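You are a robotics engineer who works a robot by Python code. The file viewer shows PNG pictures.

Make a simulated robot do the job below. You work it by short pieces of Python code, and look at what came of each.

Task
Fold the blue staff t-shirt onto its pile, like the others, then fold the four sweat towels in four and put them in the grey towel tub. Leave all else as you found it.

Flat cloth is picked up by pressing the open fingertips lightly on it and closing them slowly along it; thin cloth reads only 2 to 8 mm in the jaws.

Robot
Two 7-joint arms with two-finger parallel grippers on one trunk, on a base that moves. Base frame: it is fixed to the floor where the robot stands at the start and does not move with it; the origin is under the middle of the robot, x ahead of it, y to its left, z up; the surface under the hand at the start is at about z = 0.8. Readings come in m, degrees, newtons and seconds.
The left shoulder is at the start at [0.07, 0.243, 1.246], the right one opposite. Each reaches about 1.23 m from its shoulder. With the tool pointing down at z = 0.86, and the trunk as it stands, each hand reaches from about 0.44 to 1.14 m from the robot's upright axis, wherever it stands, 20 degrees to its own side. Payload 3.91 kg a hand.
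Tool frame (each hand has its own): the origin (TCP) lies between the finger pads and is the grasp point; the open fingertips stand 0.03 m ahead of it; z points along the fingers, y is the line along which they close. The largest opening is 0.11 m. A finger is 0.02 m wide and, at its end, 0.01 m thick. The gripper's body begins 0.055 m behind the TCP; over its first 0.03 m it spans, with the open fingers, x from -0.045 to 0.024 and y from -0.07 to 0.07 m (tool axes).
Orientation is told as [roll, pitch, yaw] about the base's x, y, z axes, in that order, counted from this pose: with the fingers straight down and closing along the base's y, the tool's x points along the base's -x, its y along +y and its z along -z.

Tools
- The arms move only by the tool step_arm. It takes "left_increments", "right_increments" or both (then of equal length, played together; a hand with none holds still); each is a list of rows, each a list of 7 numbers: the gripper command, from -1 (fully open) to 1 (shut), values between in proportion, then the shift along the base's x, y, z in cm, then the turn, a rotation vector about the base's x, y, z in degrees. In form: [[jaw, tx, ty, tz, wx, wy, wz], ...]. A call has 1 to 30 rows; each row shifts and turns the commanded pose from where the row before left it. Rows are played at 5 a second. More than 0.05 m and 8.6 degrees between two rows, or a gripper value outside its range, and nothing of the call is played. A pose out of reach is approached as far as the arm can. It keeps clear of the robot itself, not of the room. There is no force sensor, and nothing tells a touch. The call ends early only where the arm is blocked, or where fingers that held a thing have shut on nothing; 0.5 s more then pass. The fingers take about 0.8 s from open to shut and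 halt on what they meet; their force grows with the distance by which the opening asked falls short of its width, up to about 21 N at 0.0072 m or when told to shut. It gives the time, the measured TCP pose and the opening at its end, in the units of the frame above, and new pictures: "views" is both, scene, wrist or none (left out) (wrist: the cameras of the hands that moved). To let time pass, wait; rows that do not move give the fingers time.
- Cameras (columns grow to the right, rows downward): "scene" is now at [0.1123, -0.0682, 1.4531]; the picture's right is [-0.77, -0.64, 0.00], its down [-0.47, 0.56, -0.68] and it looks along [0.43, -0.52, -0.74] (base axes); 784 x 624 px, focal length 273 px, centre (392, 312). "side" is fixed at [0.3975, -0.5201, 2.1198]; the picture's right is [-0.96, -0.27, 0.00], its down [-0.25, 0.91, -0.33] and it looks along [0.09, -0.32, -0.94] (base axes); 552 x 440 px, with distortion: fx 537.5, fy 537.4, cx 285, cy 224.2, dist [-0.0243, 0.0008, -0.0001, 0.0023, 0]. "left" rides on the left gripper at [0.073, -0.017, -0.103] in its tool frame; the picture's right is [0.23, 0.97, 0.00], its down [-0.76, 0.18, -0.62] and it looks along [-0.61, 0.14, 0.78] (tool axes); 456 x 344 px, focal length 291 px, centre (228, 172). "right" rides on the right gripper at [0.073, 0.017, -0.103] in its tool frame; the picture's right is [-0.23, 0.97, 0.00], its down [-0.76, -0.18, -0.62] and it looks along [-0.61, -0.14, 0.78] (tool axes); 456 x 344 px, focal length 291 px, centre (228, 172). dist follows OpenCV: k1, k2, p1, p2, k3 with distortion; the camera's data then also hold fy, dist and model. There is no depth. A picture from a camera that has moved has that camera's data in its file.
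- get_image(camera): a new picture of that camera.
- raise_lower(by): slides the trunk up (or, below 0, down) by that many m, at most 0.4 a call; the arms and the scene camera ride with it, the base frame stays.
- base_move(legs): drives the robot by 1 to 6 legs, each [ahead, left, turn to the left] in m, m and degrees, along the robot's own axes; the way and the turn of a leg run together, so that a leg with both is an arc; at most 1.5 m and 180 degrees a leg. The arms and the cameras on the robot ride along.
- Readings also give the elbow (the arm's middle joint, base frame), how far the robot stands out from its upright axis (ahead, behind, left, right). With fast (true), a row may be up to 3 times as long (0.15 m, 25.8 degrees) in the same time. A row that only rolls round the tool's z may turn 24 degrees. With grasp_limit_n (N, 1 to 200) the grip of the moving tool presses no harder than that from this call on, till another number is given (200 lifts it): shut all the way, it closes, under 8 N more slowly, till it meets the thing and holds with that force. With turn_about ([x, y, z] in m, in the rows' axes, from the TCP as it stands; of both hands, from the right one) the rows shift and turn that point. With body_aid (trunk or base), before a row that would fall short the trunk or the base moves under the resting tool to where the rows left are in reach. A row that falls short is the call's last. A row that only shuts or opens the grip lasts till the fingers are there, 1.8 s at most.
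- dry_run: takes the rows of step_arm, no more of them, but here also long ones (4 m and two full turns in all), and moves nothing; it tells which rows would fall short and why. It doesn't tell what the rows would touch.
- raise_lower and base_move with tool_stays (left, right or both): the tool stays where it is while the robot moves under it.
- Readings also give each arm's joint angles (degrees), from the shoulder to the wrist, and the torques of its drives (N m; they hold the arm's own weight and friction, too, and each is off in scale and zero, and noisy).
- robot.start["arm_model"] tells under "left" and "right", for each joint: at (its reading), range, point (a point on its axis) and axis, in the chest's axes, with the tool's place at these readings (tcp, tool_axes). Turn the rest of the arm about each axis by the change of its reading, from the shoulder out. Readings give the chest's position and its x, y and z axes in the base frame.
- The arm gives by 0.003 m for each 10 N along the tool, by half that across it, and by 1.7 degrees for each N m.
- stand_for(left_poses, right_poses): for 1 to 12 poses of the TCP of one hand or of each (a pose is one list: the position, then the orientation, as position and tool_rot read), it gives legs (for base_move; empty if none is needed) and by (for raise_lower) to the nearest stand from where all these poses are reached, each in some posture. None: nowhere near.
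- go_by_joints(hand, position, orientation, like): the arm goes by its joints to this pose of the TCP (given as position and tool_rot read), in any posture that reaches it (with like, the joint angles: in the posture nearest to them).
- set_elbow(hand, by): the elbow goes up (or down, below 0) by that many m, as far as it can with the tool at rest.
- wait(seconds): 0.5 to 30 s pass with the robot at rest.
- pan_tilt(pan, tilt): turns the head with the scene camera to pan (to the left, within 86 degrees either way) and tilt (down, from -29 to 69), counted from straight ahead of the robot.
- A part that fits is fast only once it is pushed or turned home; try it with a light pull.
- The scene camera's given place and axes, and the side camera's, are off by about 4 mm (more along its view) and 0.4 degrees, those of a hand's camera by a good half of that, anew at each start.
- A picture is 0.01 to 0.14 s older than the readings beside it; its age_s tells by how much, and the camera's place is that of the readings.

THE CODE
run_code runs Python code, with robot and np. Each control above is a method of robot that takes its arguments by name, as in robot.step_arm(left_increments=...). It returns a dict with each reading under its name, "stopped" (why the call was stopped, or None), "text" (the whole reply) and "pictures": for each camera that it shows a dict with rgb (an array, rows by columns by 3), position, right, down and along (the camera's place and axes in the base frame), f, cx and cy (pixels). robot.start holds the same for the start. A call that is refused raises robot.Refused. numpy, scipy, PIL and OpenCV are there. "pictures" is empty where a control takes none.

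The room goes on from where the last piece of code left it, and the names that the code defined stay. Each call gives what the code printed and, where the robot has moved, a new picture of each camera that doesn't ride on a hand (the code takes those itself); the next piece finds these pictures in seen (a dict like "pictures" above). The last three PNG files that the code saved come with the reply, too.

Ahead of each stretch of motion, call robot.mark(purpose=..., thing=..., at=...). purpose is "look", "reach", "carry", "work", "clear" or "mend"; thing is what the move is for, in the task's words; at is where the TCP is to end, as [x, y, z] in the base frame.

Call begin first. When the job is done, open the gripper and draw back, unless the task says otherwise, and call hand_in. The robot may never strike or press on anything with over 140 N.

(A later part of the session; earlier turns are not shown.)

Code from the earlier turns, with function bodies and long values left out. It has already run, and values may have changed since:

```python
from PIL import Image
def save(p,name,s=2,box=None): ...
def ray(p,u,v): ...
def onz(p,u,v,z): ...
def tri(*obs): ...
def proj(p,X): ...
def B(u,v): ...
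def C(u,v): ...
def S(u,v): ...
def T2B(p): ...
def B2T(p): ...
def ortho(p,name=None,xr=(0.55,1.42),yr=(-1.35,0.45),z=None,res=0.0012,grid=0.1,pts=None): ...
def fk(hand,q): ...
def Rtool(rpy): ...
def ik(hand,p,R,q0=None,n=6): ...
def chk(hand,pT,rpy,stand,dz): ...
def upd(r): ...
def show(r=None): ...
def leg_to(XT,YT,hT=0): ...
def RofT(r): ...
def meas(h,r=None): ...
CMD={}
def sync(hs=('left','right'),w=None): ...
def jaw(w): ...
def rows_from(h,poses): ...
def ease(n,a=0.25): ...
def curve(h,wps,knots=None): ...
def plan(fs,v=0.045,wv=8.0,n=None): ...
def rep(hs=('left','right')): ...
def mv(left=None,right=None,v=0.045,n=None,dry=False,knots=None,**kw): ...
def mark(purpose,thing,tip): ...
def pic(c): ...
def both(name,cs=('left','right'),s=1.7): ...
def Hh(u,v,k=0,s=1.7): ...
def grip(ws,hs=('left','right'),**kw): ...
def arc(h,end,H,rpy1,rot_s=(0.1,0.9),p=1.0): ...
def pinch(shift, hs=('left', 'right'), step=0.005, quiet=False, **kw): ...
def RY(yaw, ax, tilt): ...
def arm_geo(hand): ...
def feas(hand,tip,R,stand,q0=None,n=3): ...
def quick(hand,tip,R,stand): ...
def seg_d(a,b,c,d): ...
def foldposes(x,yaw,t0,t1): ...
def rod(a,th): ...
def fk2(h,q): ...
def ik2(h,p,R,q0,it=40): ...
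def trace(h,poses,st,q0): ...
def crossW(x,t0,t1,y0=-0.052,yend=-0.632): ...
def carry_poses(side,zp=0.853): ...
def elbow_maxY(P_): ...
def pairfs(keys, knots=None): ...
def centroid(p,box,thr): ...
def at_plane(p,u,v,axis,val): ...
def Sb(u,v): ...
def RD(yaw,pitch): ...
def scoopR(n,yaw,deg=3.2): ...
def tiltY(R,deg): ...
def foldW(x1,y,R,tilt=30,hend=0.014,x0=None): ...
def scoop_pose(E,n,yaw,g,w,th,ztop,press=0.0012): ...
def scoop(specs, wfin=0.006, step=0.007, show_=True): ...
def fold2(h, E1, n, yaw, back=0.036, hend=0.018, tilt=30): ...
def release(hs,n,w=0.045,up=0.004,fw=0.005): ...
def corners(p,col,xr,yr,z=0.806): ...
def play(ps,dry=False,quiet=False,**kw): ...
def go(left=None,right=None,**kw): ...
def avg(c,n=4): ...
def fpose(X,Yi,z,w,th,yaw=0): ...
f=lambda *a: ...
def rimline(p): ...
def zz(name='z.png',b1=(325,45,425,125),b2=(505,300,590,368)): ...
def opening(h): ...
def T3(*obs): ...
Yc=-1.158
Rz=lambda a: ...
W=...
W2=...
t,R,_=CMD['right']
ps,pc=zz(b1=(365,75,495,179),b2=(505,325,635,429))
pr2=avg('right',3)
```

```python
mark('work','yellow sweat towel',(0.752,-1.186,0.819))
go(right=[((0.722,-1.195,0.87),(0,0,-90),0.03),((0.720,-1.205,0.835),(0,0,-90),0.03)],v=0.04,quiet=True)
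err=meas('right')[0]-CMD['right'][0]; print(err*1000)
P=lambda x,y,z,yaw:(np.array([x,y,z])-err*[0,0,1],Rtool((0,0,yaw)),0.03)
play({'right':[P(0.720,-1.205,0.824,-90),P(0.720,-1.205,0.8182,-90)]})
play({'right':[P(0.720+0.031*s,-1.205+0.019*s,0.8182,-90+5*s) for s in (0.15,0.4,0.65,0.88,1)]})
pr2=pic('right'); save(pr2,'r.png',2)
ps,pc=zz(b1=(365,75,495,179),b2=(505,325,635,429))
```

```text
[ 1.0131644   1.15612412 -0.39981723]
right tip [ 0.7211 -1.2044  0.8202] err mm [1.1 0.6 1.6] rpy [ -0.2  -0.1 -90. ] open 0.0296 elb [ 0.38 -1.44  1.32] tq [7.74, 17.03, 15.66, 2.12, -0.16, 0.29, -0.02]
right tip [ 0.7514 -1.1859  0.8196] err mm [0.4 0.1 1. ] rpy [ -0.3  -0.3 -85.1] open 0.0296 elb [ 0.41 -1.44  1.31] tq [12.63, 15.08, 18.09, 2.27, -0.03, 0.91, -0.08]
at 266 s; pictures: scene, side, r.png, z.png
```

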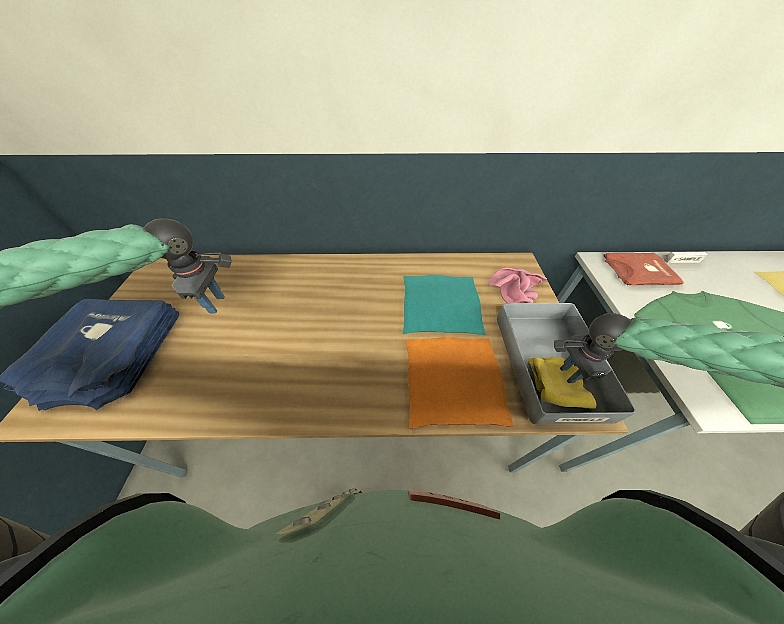

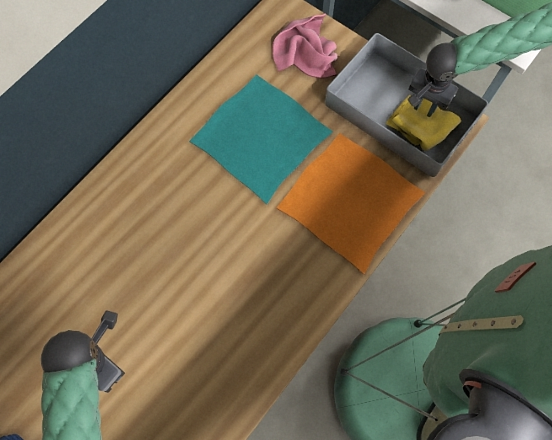

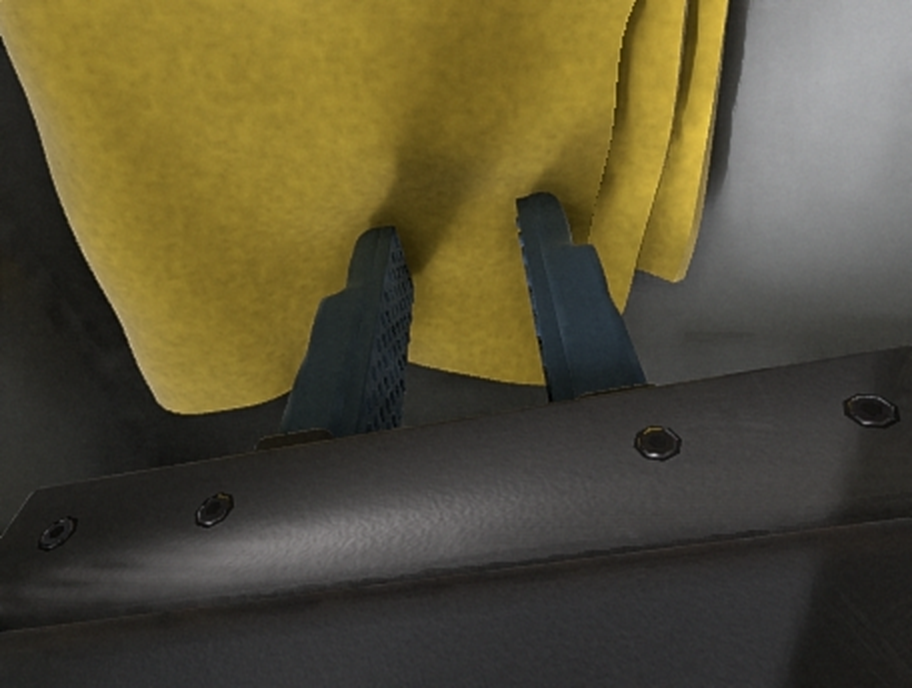

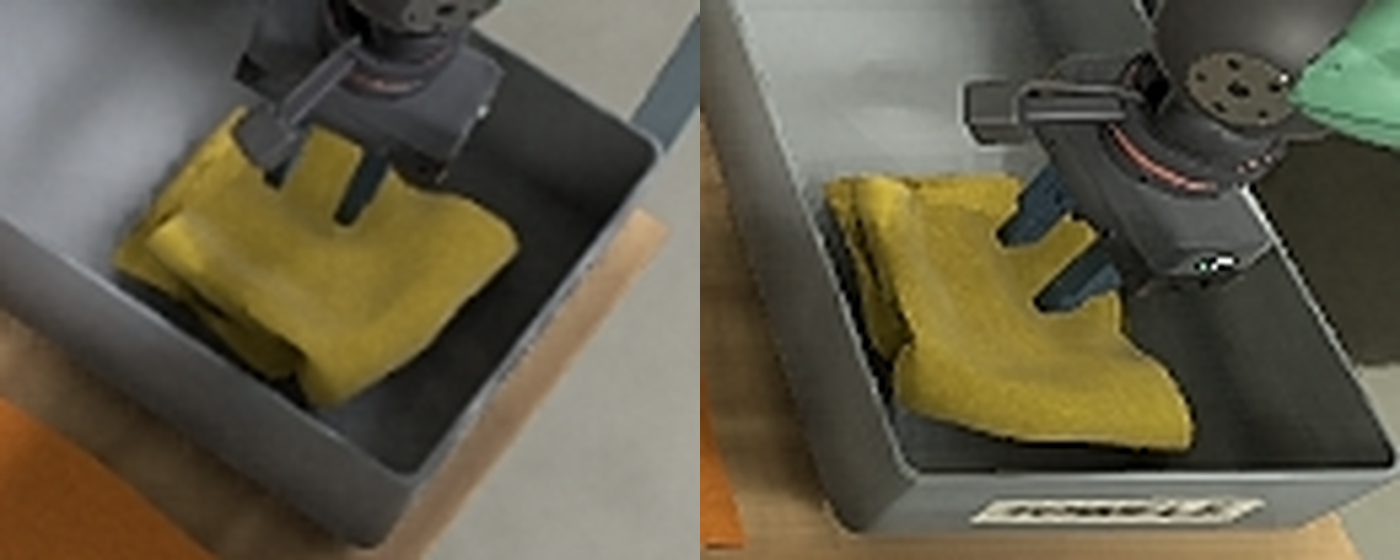

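```python
for nm,(u,v,z) in dict(low_corner=(683,282,0.81),L3_edge=(630,300,0.816),L4_side=(545,385,0.82),L4_edge=(592,230,0.82),L3e=(668,150,0.816),L4e=(610,150,0.82),low_e=(708,150,0.81),foldR=(165,410,0.82)).items():
    print(nm,B2T(onz(pr2,u/2,v/2,z)).round(3))
o1=ortho(pr2,'o1.png',xr=(0.60,0.86),yr=(-1.30,-1.02),z=0.816,res=0.0004,grid=0.02)
o2=ortho(ps,'o2.png',xr=(0.60,0.86),yr=(-1.30,-1.02),z=0.816,res=0.0004,grid=0.02)
Image.fromarray(np.hstack([np.array(Image.open('o1.png')),np.array(Image.open('o2.png'))])).save('o.png')
ortho(ps,'o3.png',xr=(0.58,1.30),yr=(-1.34,-0.60),z=0.804,res=0.0008,grid=0.05)
```

```text
low_corner [ 0.813 -1.211  0.81 ]
L3_edge [ 0.796 -1.211  0.816]
L4_side [ 0.771 -1.236  0.82 ]
L4_edge [ 0.785 -1.185  0.82 ]
L3e [ 0.804 -1.168  0.816]
L4e [ 0.789 -1.165  0.82 ]
low_e [ 0.815 -1.172  0.81 ]
foldR [ 0.649 -1.23   0.82 ]
at 266 s; pictures: o2.png, o.png, o3.png
```

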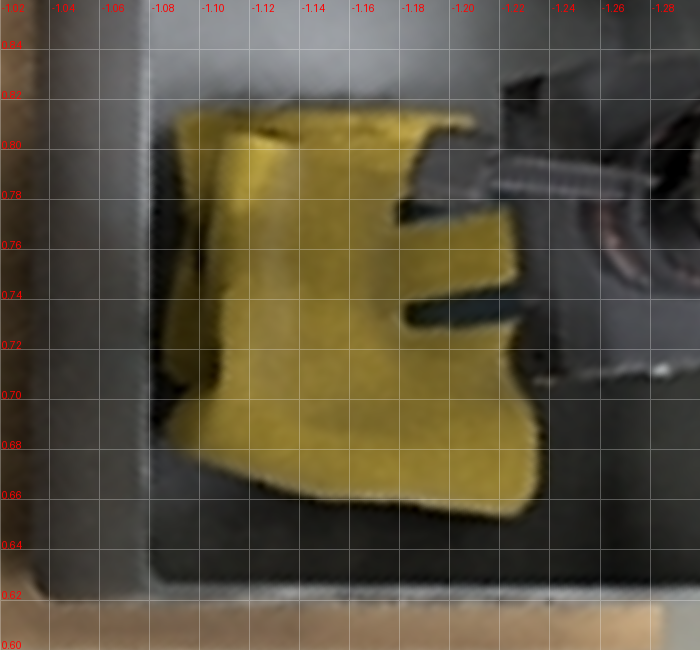

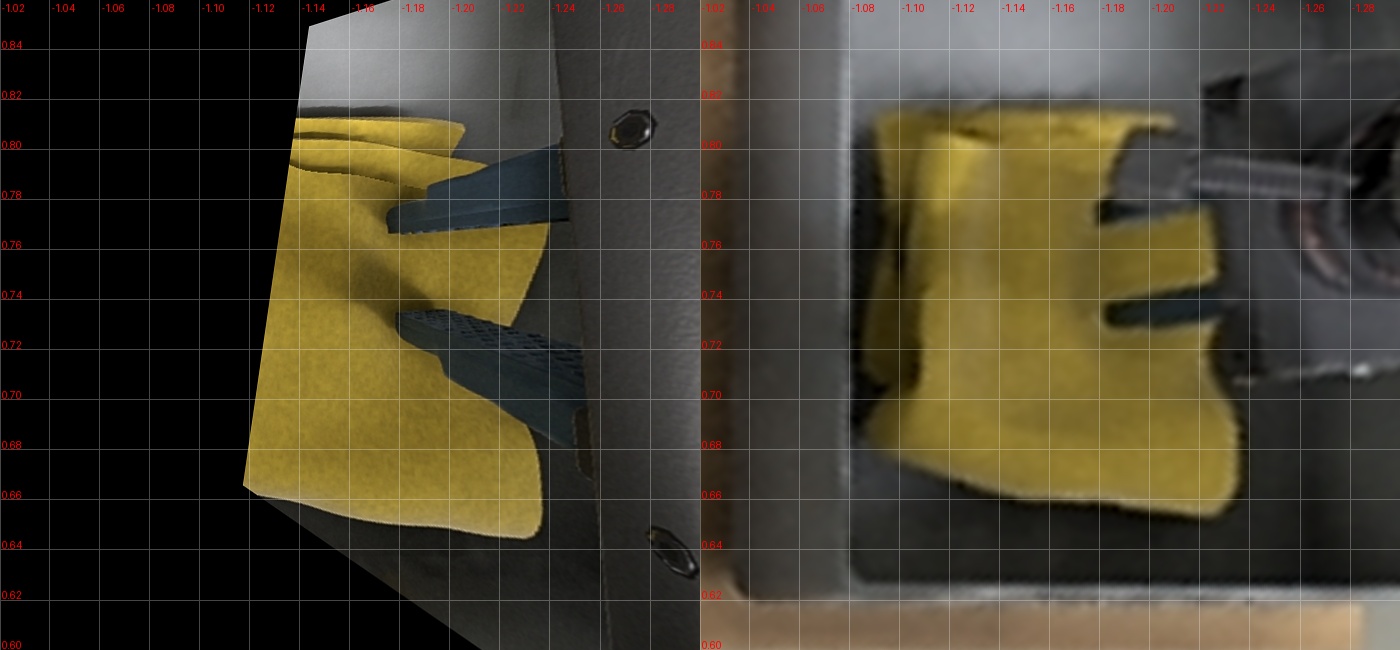

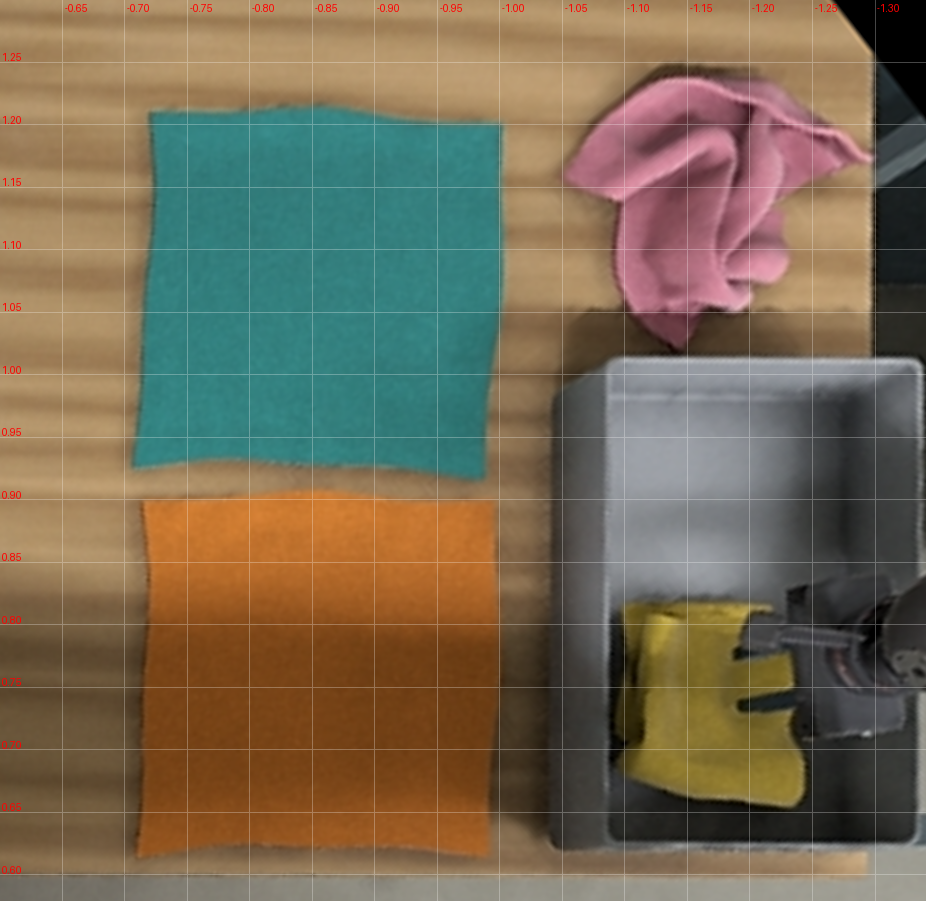

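```python
mark('work','yellow sweat towel',(0.785,-1.172,0.826))
t,R,w=CMD['right']; u=R[:,1]; print(u)
play({'right':[(t+u*(0.03-w_)/2,R,w_ if w_>0.007 else 0.0) for w_ in (0.024,0.018,0.012,0.006)]})
pr2=pic('right'); save(pr2,'r.png',2)
```

```text
[0.9961947  0.08715574 0.        ]
right tip [ 0.7632 -1.184   0.8194] err mm [0.2 1.  0.8] rpy [ -0.4  -0.2 -85.3] open 0.0 elb [ 0.42 -1.44  1.31] tq [14.54, 14.73, 17.07, 0.87, -0.49, 0.17, -0.02]
at 267 s; pictures: scene, side, r.png
```

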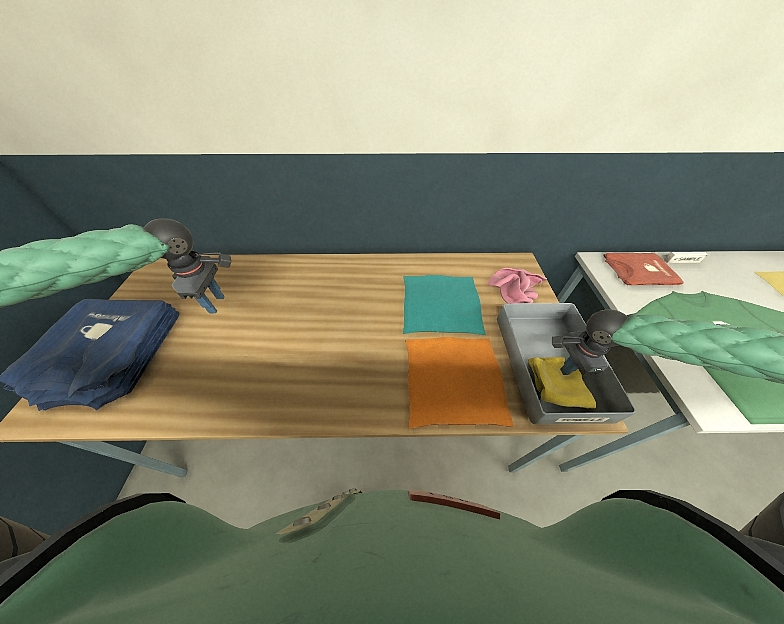

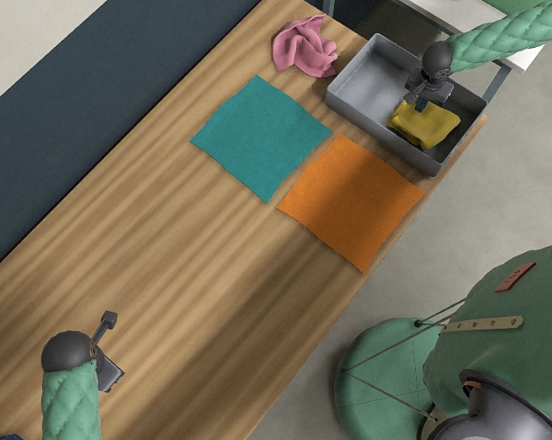

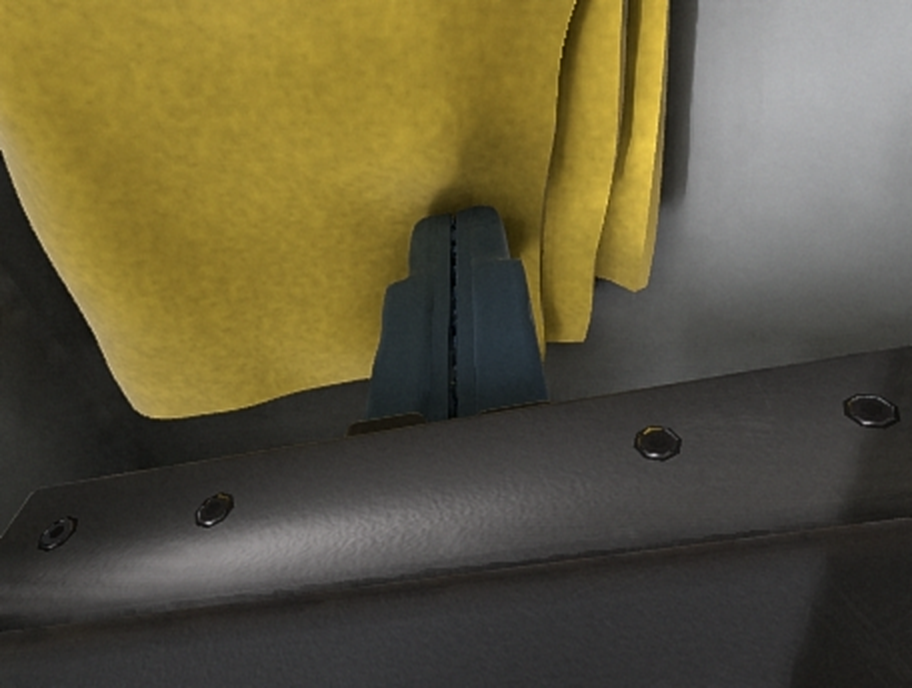

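```python
for nm,(u_,v,z) in dict(low_corner=(640,292,0.81),L3_corner=(586,342,0.816),L4_edge=(546,345,0.82),L4_e2=(545,240,0.82),L4e=(555,120,0.821),L3e=(618,120,0.817),low_e=(663,120,0.812),foldR=(140,412,0.82)).items():
    print(nm,B2T(onz(pr2,u_/2,v/2,z)).round(3))
ps,pc=zz(b1=(375,85,475,165),b2=(515,340,615,420))
o1=ortho(pr2,'o1.png',xr=(0.60,0.86),yr=(-1.30,-1.02),z=0.816,res=0.0004,grid=0.02)
o2=ortho(pc,'o2.png',xr=(0.60,0.86),yr=(-1.30,-1.02),z=0.812,res=0.0004,grid=0.02)
Image.fromarray(np.hstack([np.array(Image.open('o1.png')),np.array(Image.open('o2.png'))])).save('o.png')
```

```text
low_corner [ 0.812 -1.21   0.81 ]
L3_corner [ 0.796 -1.222  0.816]
L4_edge [ 0.784 -1.218  0.82 ]
L4_e2 [ 0.785 -1.184  0.82 ]
L4e [ 0.789 -1.154  0.821]
L3e [ 0.803 -1.157  0.817]
low_e [ 0.815 -1.16   0.812]
foldR [ 0.653 -1.228  0.82 ]
at 267 s; pictures: o1.png, o2.png, o.png
```

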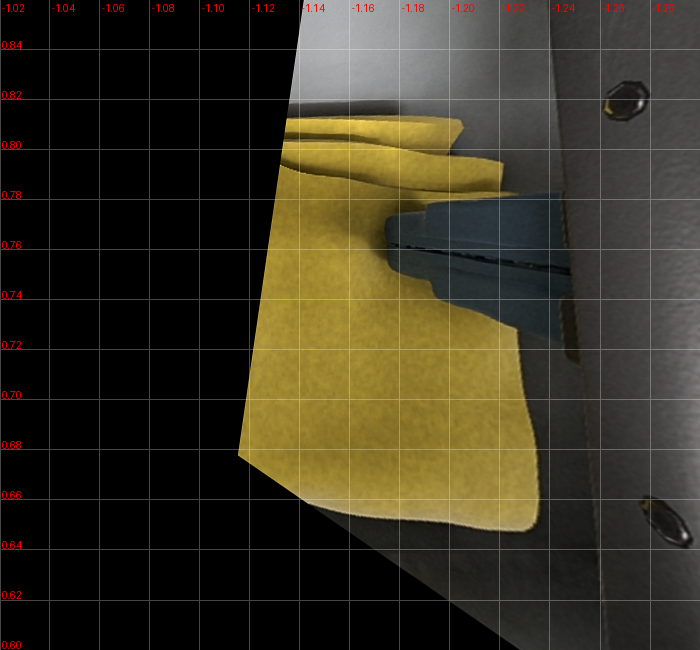

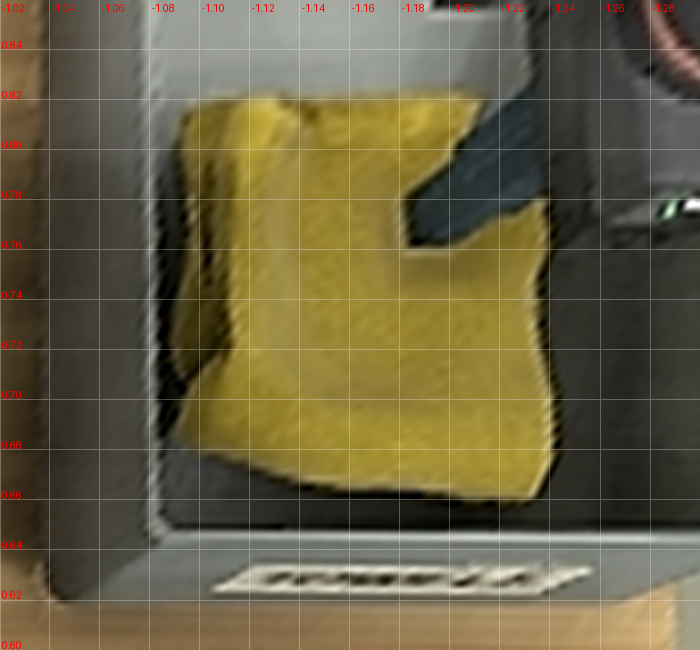

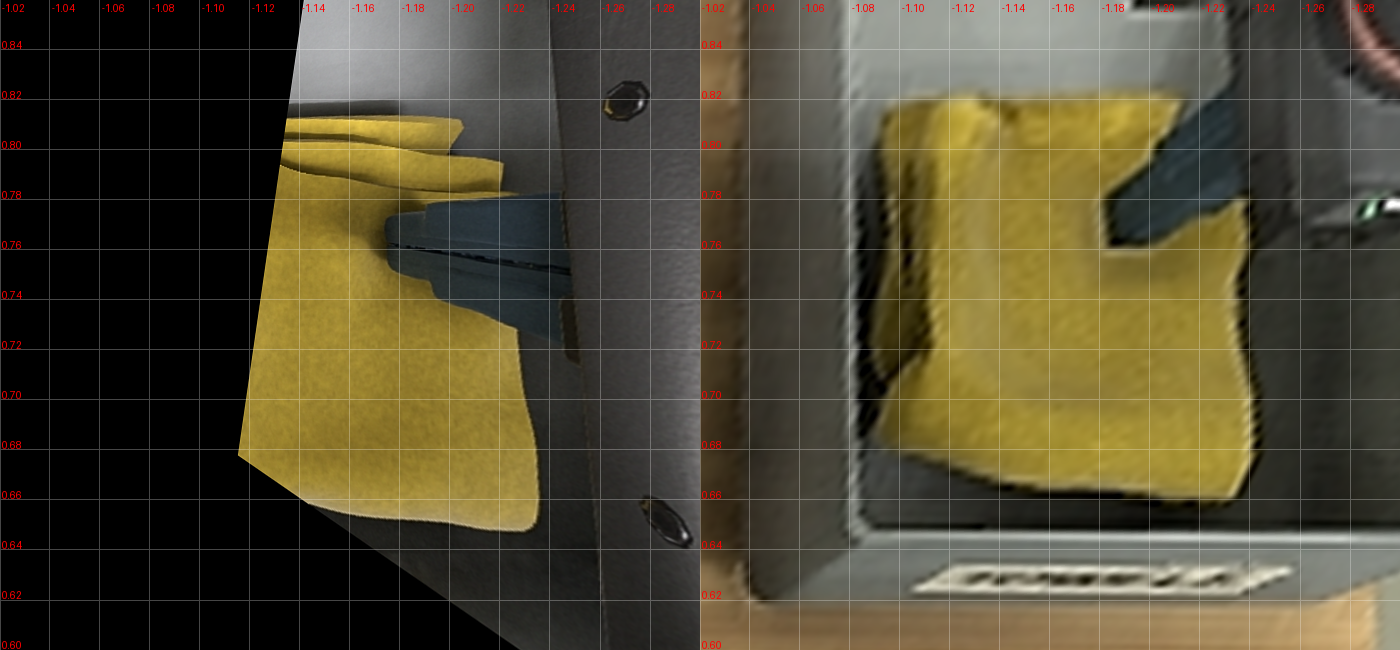

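```python
E=(0.784,-1.185); n=(-1,0)
t,R=scoop_pose(E,n,-90,0.034,0.052,6,0.8197)
mark('work','yellow sweat towel',t)
t0=CMD['right'][0]
play({'right':[(t0+[0.002,0,0.012],Rtool((0,0,-87)),0.0),(t+[-0.004,0,0.020],R,0.03),(t+[0,0,0.018],R,0.052)]},quiet=True)
scoop({'right':dict(E=E,n=n,yaw=-90,g=0.034,gap=0.018,ztop=0.8197,th0=6,th1=7.5,wfin=0.012)})
pr2=pic('right'); save(pr2,'r.png',2)
```

```text
right give mm 0.5
right tip [ 0.7575 -1.1849  0.8181] err mm [2.4 1.3 0.7] rpy [ -7.5  -0.1 -90. ] open 0.0128 elb [ 0.43 -1.43  1.31] tq [12.97, 17.83, 14.88, 0.68, -0.01, -0.88, 0.07]
at 271 s; pictures: scene, side, r.png
```

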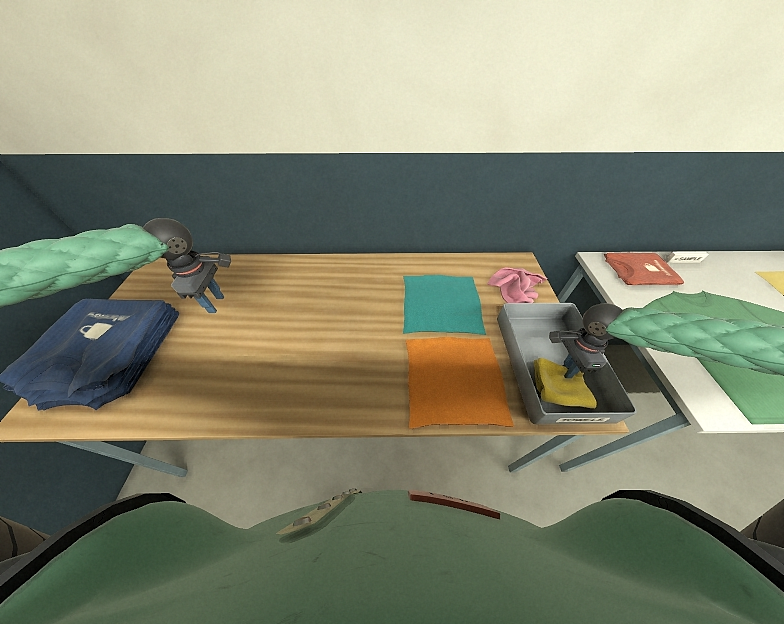

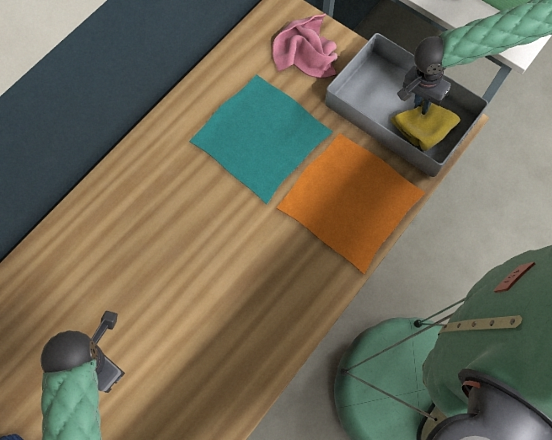

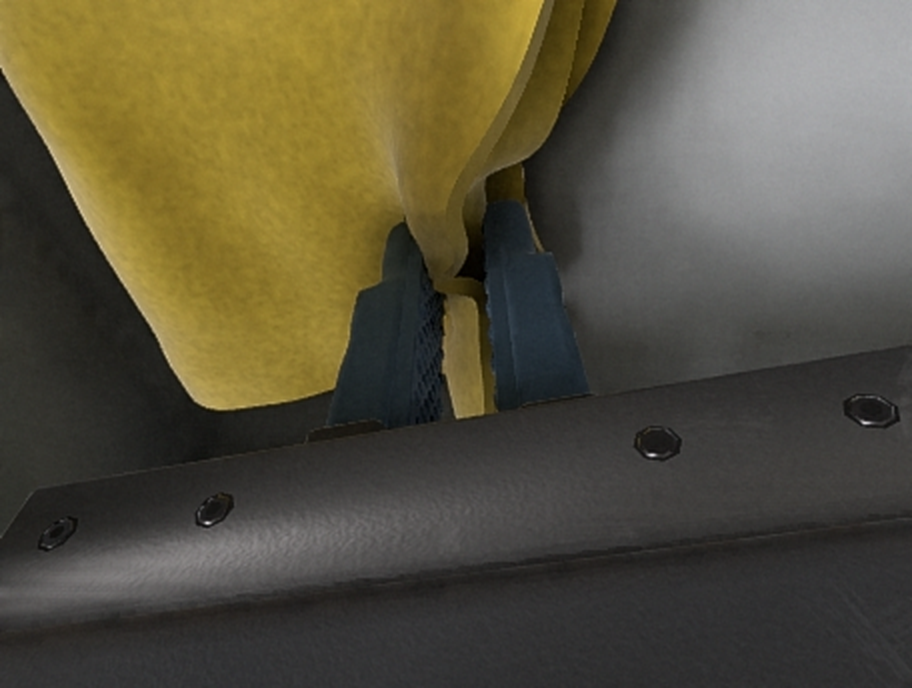

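```python
pr2=avg('right',4); im=np.asarray(pr2['rgb']).astype(float); im=np.clip((im/255)**0.7*270,0,255)
save(im,'r.png',4,box=(150,0,400,230))
o1=ortho(pr2,'o1.png',xr=(0.60,0.86),yr=(-1.30,-1.02),z=0.812,res=0.0004,grid=0.02)
ps,pc=zz(b1=(385,92,465,156),b2=(522,345,602,409))
o2=ortho(ps,'o2.png',xr=(0.60,0.86),yr=(-1.30,-1.02),z=0.812,res=0.0004,grid=0.02)
Image.fromarray(np.hstack([np.array(Image.open('o1.png')),np.array(Image.open('o2.png'))])).save('o.png')
zz(b1=(385,92,465,156),b2=(522,345,602,409)); save(im,'r.png',4,box=(150,0,400,230))
```

```text
at 271 s; pictures: o.png, z.png, r.png
```

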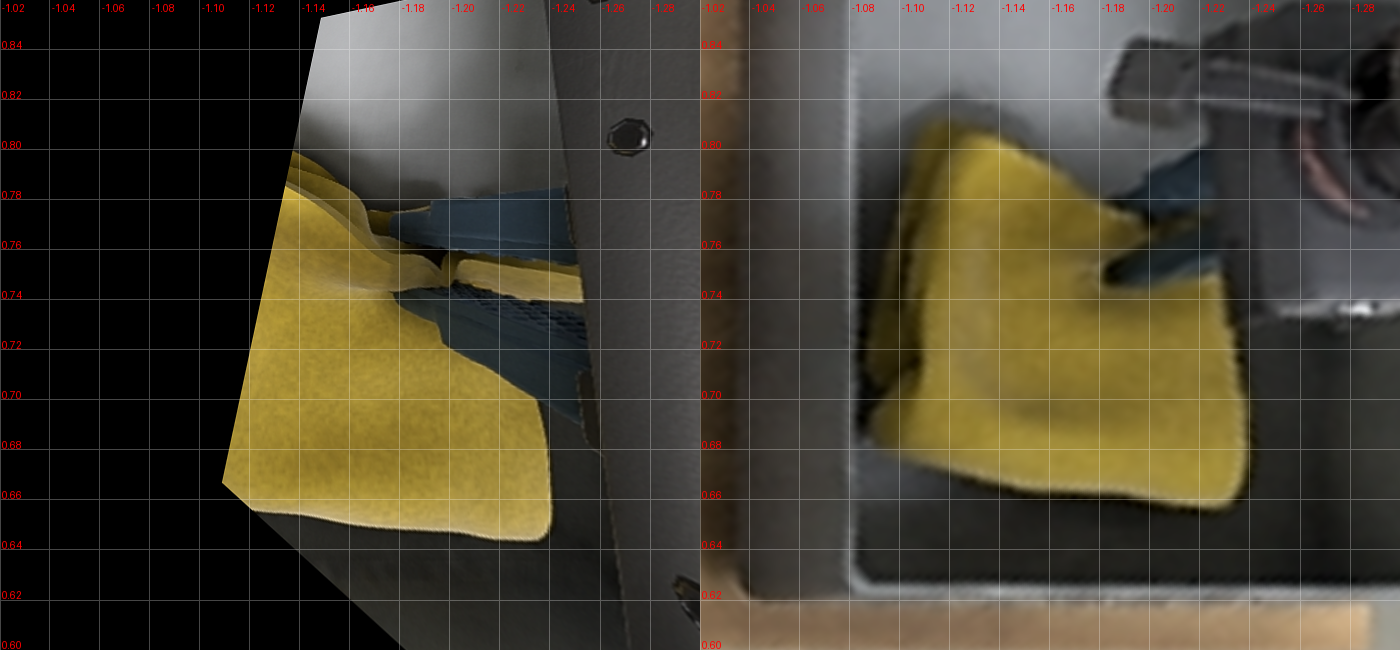

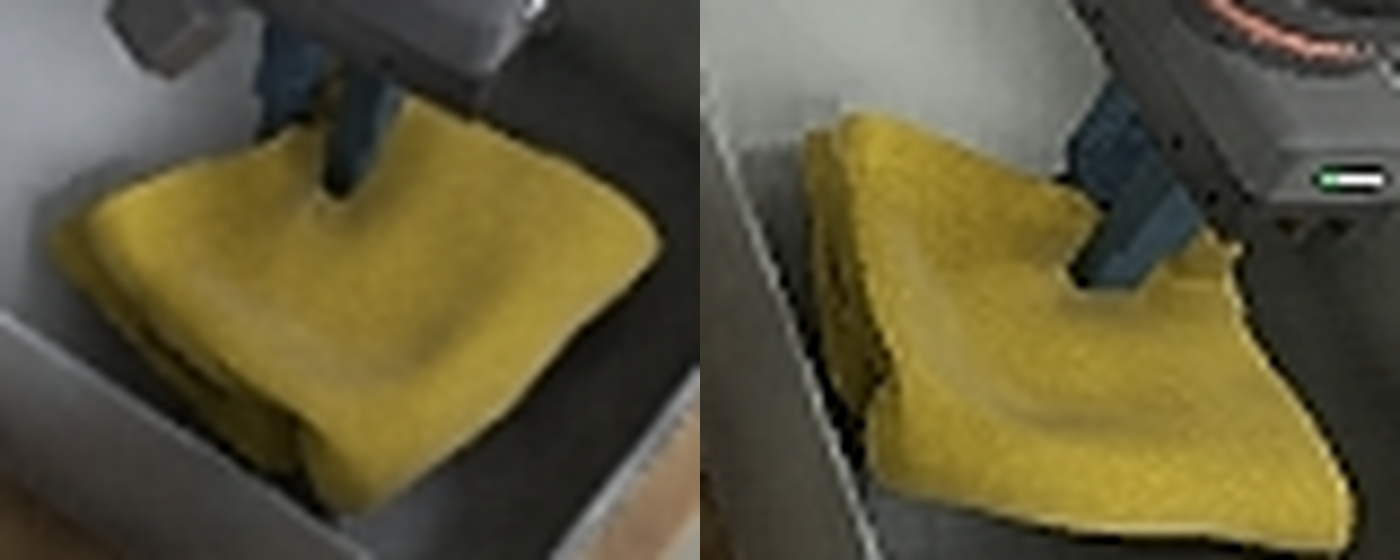

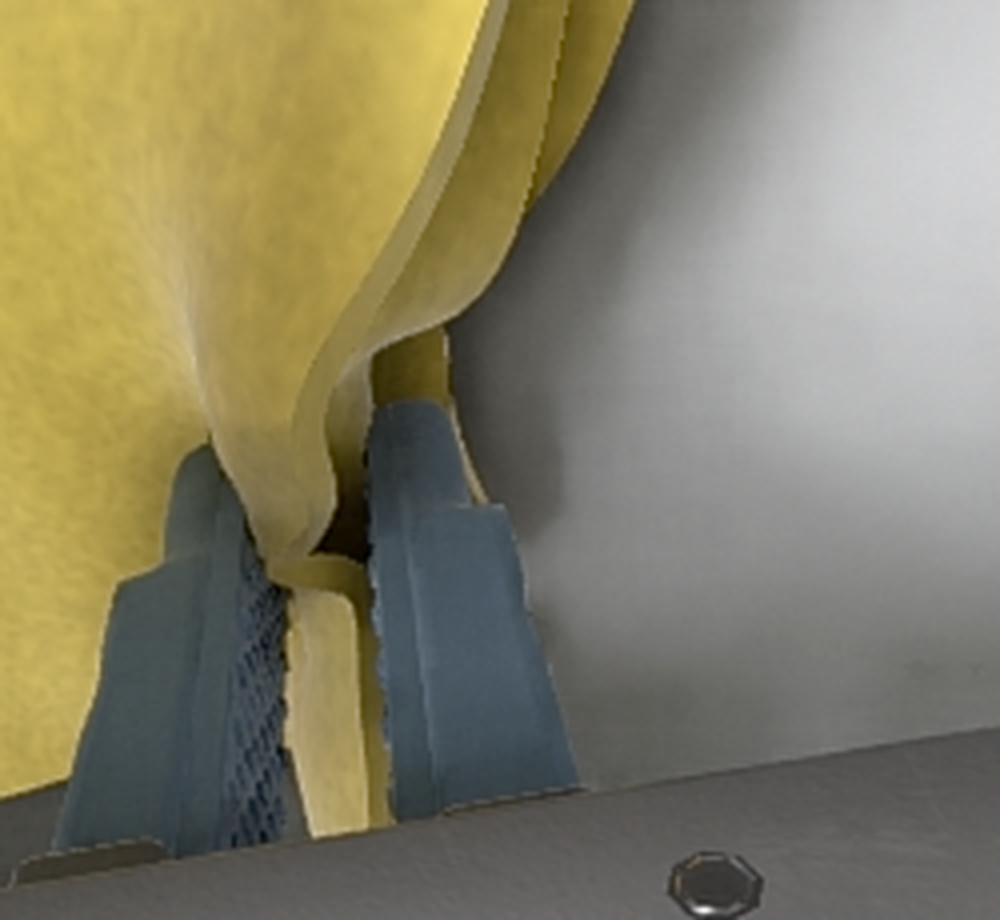

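```python
mark('mend','yellow sweat towel',(0.758,-1.185,0.826))
t,R,_=CMD['right']
play({'right':[(t+[0,0,0.008],R,0.0),(t+[0.005,0,0.008],R,0.023),(t+[0.005,0,0.008],R,0.023)]})
pr2=avg('right',2); im=np.asarray(pr2['rgb']).astype(float); im=np.clip((im/255)**0.7*270,0,255)
save(im,'r.png',4,box=(150,0,400,230))
```

```text
right tip [ 0.7612 -1.1853  0.8247] err mm [ 1.2  0.9 -0.6] rpy [ -7.8  -0.1 -90.1] open 0.0229 elb [ 0.43 -1.43  1.31] tq [15.28, 15.23, 18.85, 1.4, -0.06, -0.25, -0.19]
at 272 s; pictures: scene, side, r.png
```

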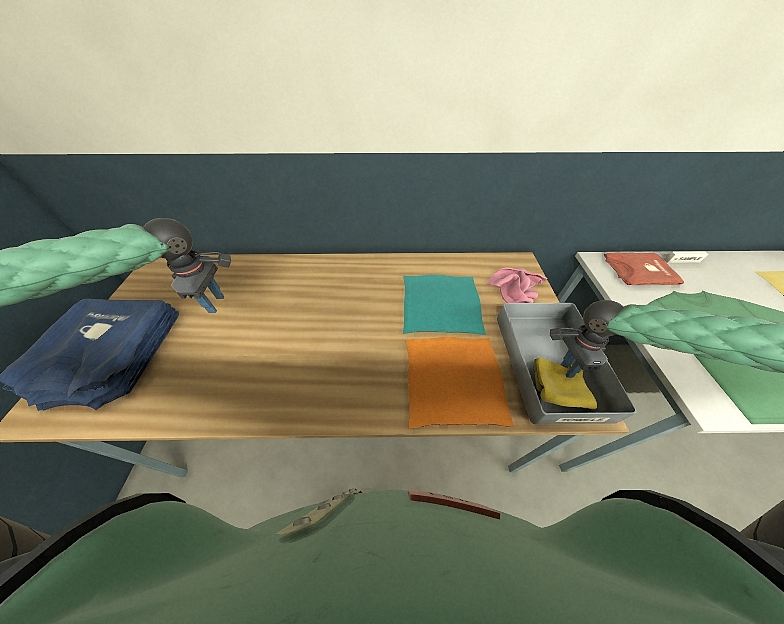

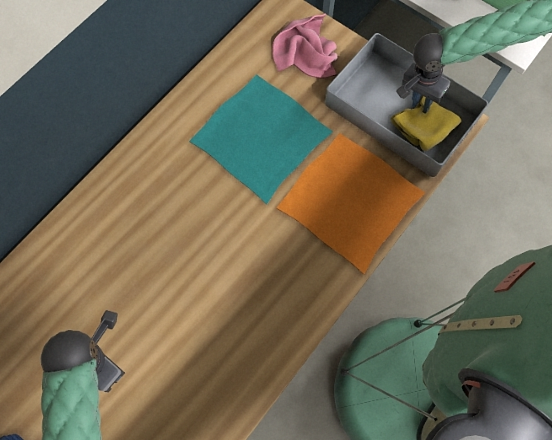

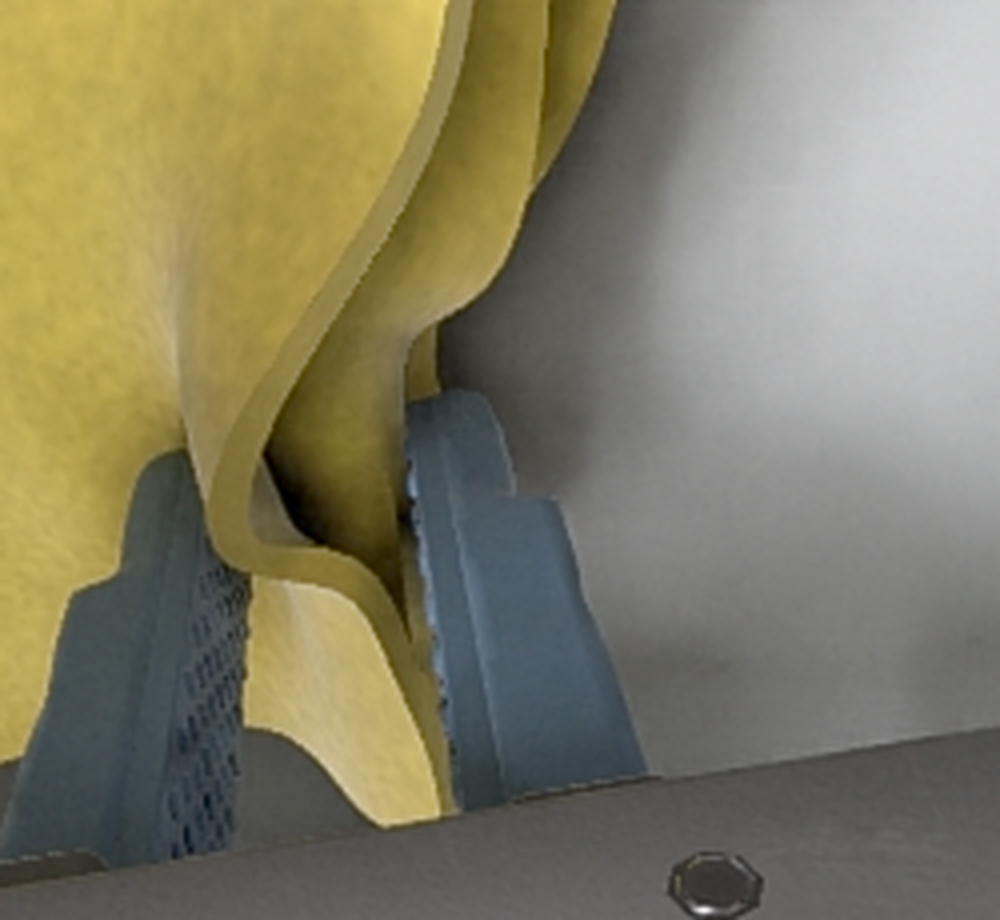

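```python
t,R,_=CMD['right']
play({'right':[(t+[0.007,0,0.001],R,0.037),(t+[0.014,0,0.006],scoopR((-1,0),-90,5),0.05),(t+[0.014,0,0.018],scoopR((-1,0),-90,3),0.05)]})
pr2=avg('right',3); im=np.asarray(pr2['rgb']).astype(float); im=np.clip((im/255)**0.7*270,0,255)
o1=ortho(pr2,'o1.png',xr=(0.60,0.86),yr=(-1.30,-1.02),z=0.816,res=0.0004,grid=0.02)
zz(b1=(385,92,465,156),b2=(522,345,602,409)); save(im,'r.png',2.5)
```

```text
right tip [ 0.7748 -1.1854  0.8438] err mm [0.7 0.9 0.5] rpy [ -3.2  -0.1 -90.1] open 0.0499 elb [ 0.42 -1.43  1.31] tq [14.51, 14.57, 18.97, 1.37, -0.07, -0.3, -0.12]
at 273 s; pictures: scene, side, o1.png, z.png, r.png
```

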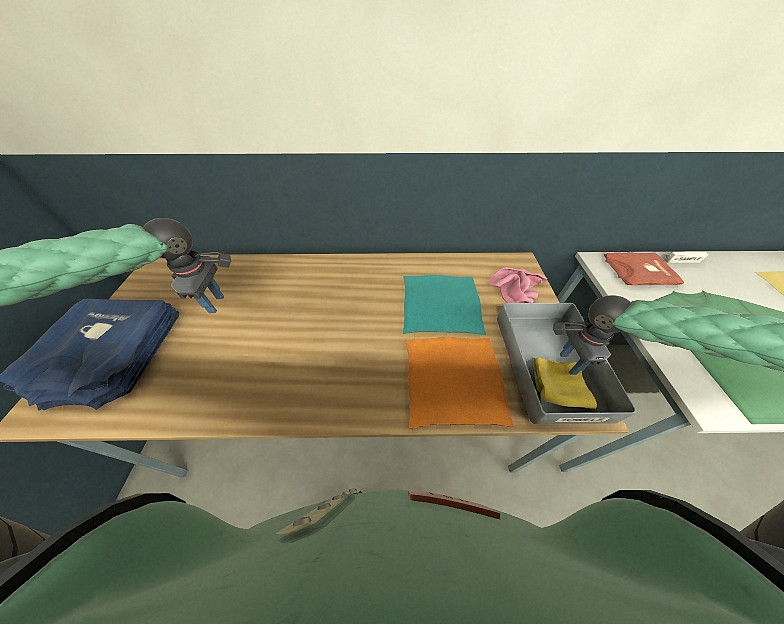

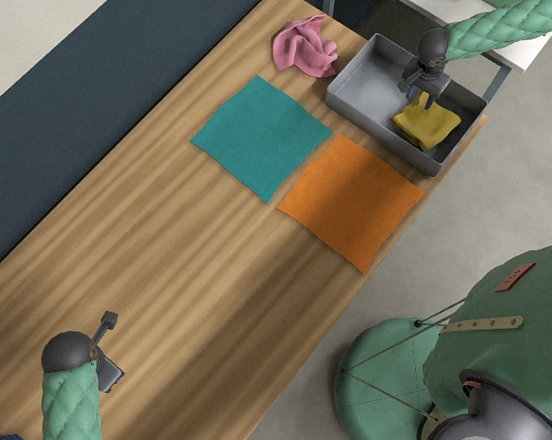

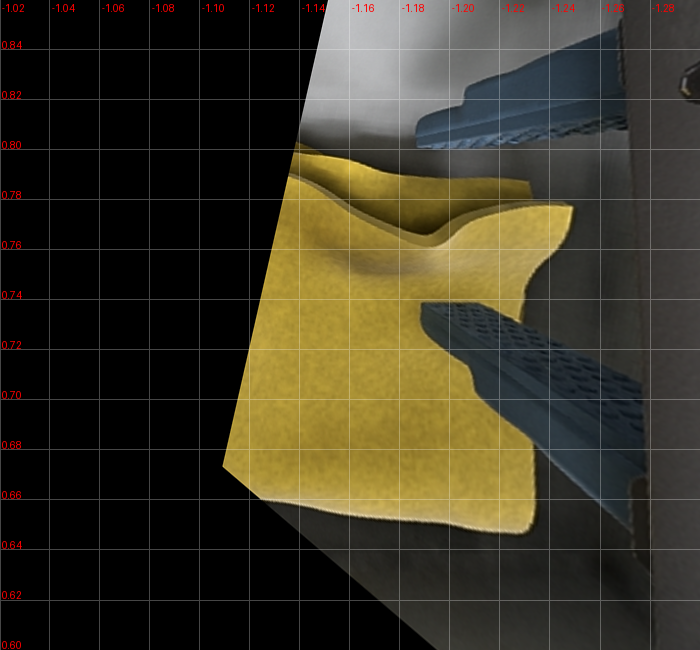

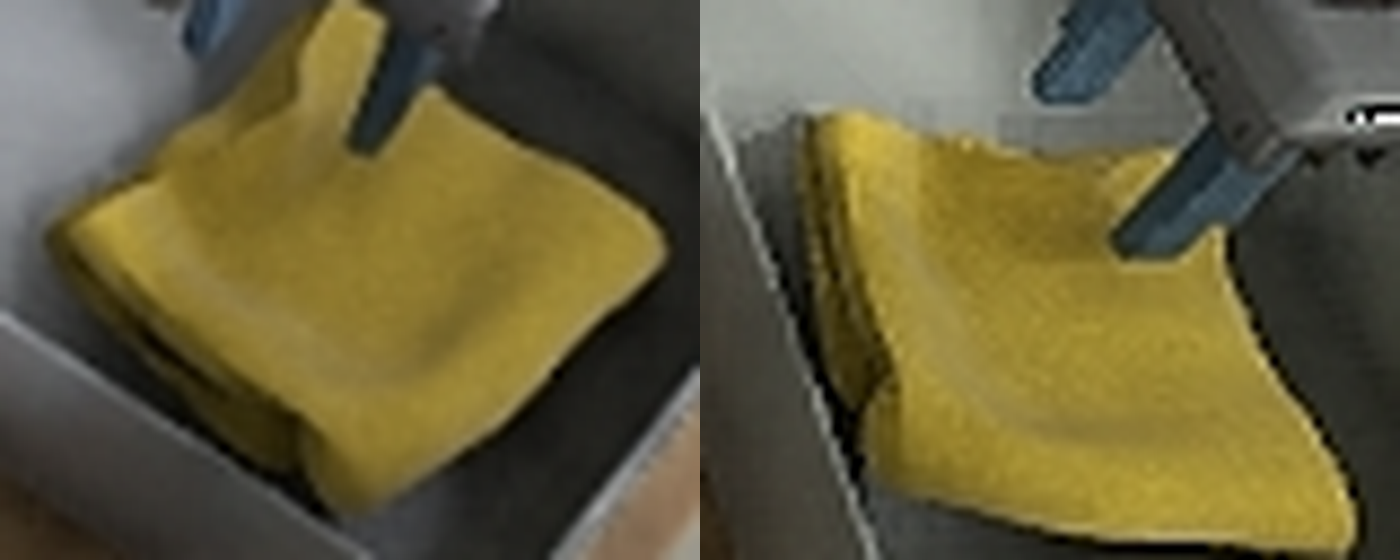

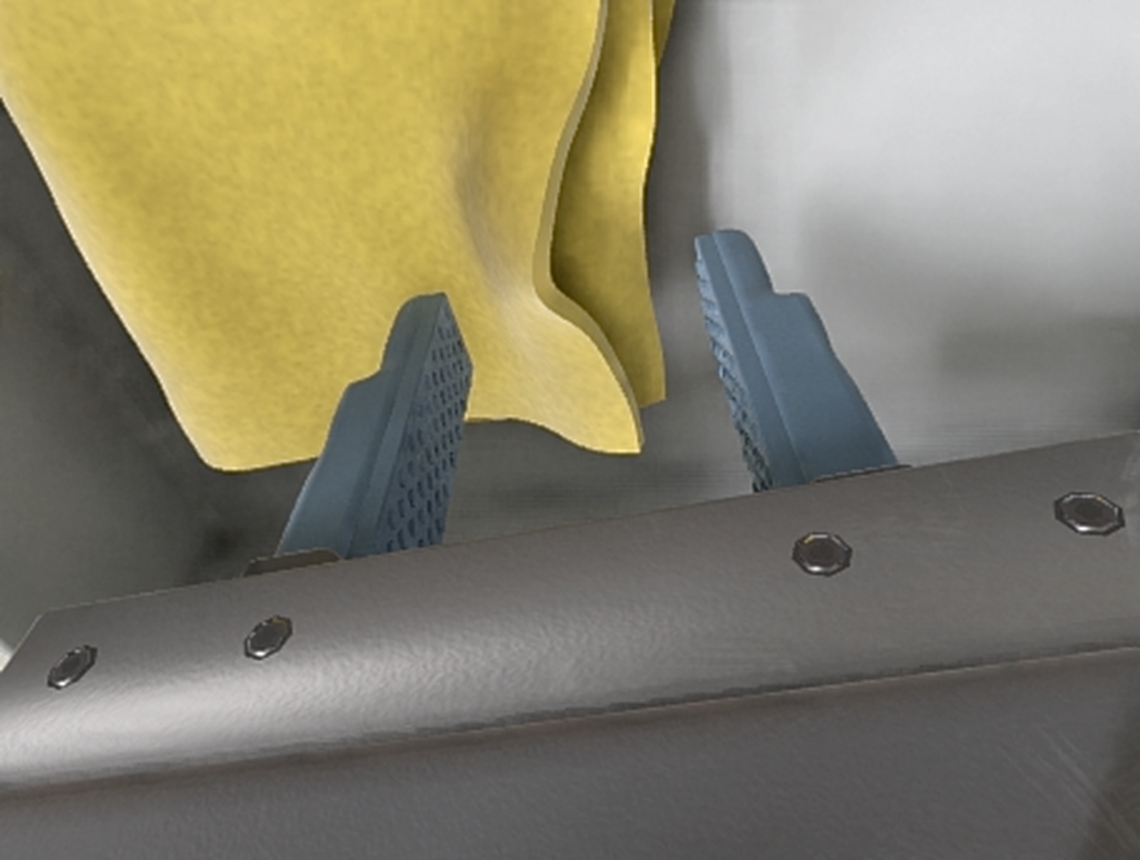

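```python
ps=avg('side',8); pc=avg('scene',8)
b1=(400,85,450,125)
a=Image.fromarray(np.clip((ps['rgb']/255.)**0.7*270,0,255).astype(np.uint8)).crop(b1).resize((750,600),Image.BICUBIC)
b2=(535,345,585,385)
b=Image.fromarray(np.clip((pc['rgb']/255.)**0.7*270,0,255).astype(np.uint8)).crop(b2).resize((750,600),Image.BICUBIC)
Image.fromarray(np.hstack([np.array(a),np.array(b)])).save('z.png')
print(T3((pr2,540/2.5,285/2.5),(ps,385+297/700*80-0.5,92+95/560*64-0.5)))
for z in (0.82,0.83,0.84,0.85):
    print(z,'notch',B2T(onz(pr2,540/2.5,285/2.5,z)).round(3),'c4',B2T(onz(pr2,640/2.5,452/2.5,z)).round(3),'c3',B2T(onz(pr2,665/2.5,400/2.5,z)).round(3),'e3',B2T(onz(pr2,645/2.5,260/2.5,z)).round(3))
print(B2T(np.array(pr2['position'])))
```

```text
(array([ 0.7718, -1.1719,  0.859 ]), [1.7, 1.7])
0.82 notch [ 0.764 -1.19   0.82 ] c4 [ 0.778 -1.246  0.82 ] c3 [ 0.788 -1.229  0.82 ] e3 [ 0.789 -1.188  0.82 ]
0.83 notch [ 0.766 -1.185  0.83 ] c4 [ 0.78  -1.237  0.83 ] c3 [ 0.789 -1.222  0.83 ] e3 [ 0.79  -1.183  0.83 ]
0.84 notch [ 0.768 -1.18   0.84 ] c4 [ 0.781 -1.229  0.84 ] c3 [ 0.789 -1.214  0.84 ] e3 [ 0.791 -1.178  0.84 ]
0.85 notch [ 0.771 -1.175  0.85 ] c4 [ 0.782 -1.22   0.85 ] c3 [ 0.79  -1.206  0.85 ] e3 [ 0.791 -1.173  0.85 ]
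[ 0.79836954 -1.11190332  0.9755    ]
at 273 s; pictures: z.png
```

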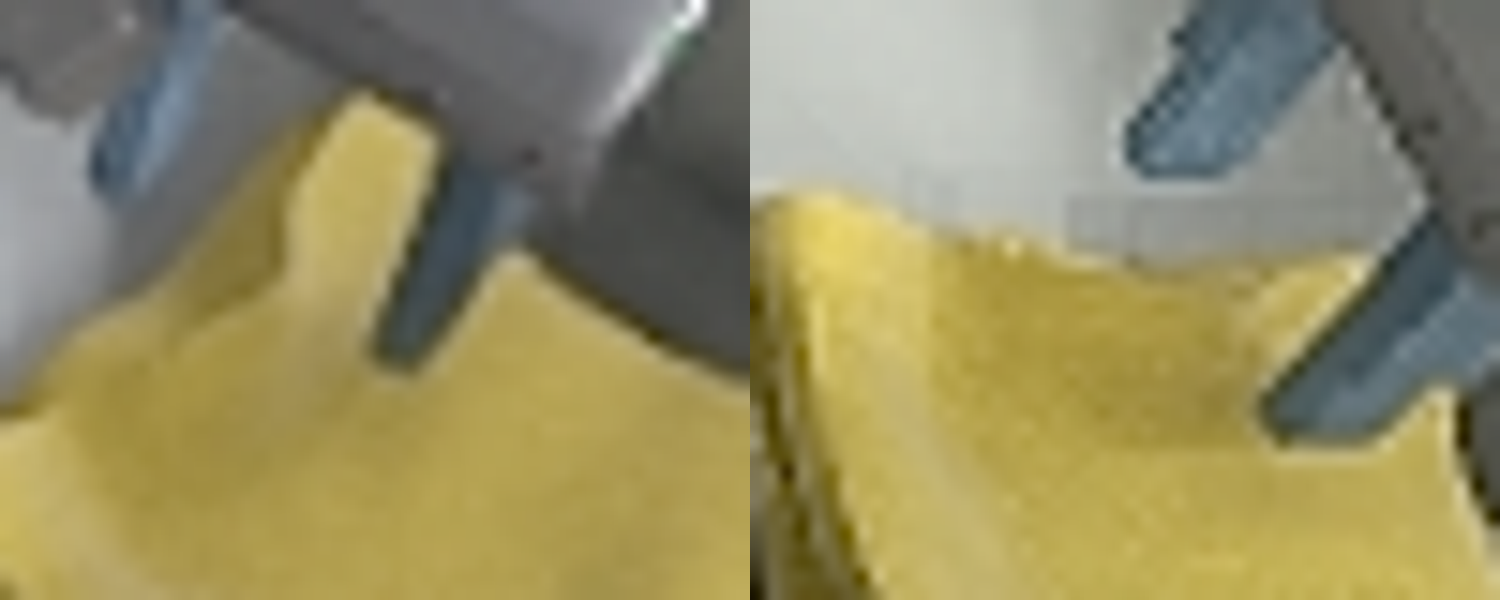

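```python
R=scoopR((-1,0),-90,2)
play({'right':[((0.774,-1.182,0.841),R,0.038),((0.773,-1.181,0.839),R,0.026),((0.773,-1.181,0.839),R,0.014),((0.773,-1.181,0.839),R,0.0)]})
pr2=avg('right',2); im=np.asarray(pr2['rgb']).astype(float); im=np.clip((im/255)**0.7*270,0,255); save(im,'r.png',2.5)
```

```text
right tip [ 0.7747 -1.18    0.8384] err mm [ 1.7  1.  -0.6] rpy [ -2.2  -0.1 -90.2] open 0.0029 elb [ 0.42 -1.43  1.31] tq [15.15, 15.56, 17.9, 1.34, -0.12, -0.18, -0.24]
at 275 s; pictures: scene, side, r.png
```

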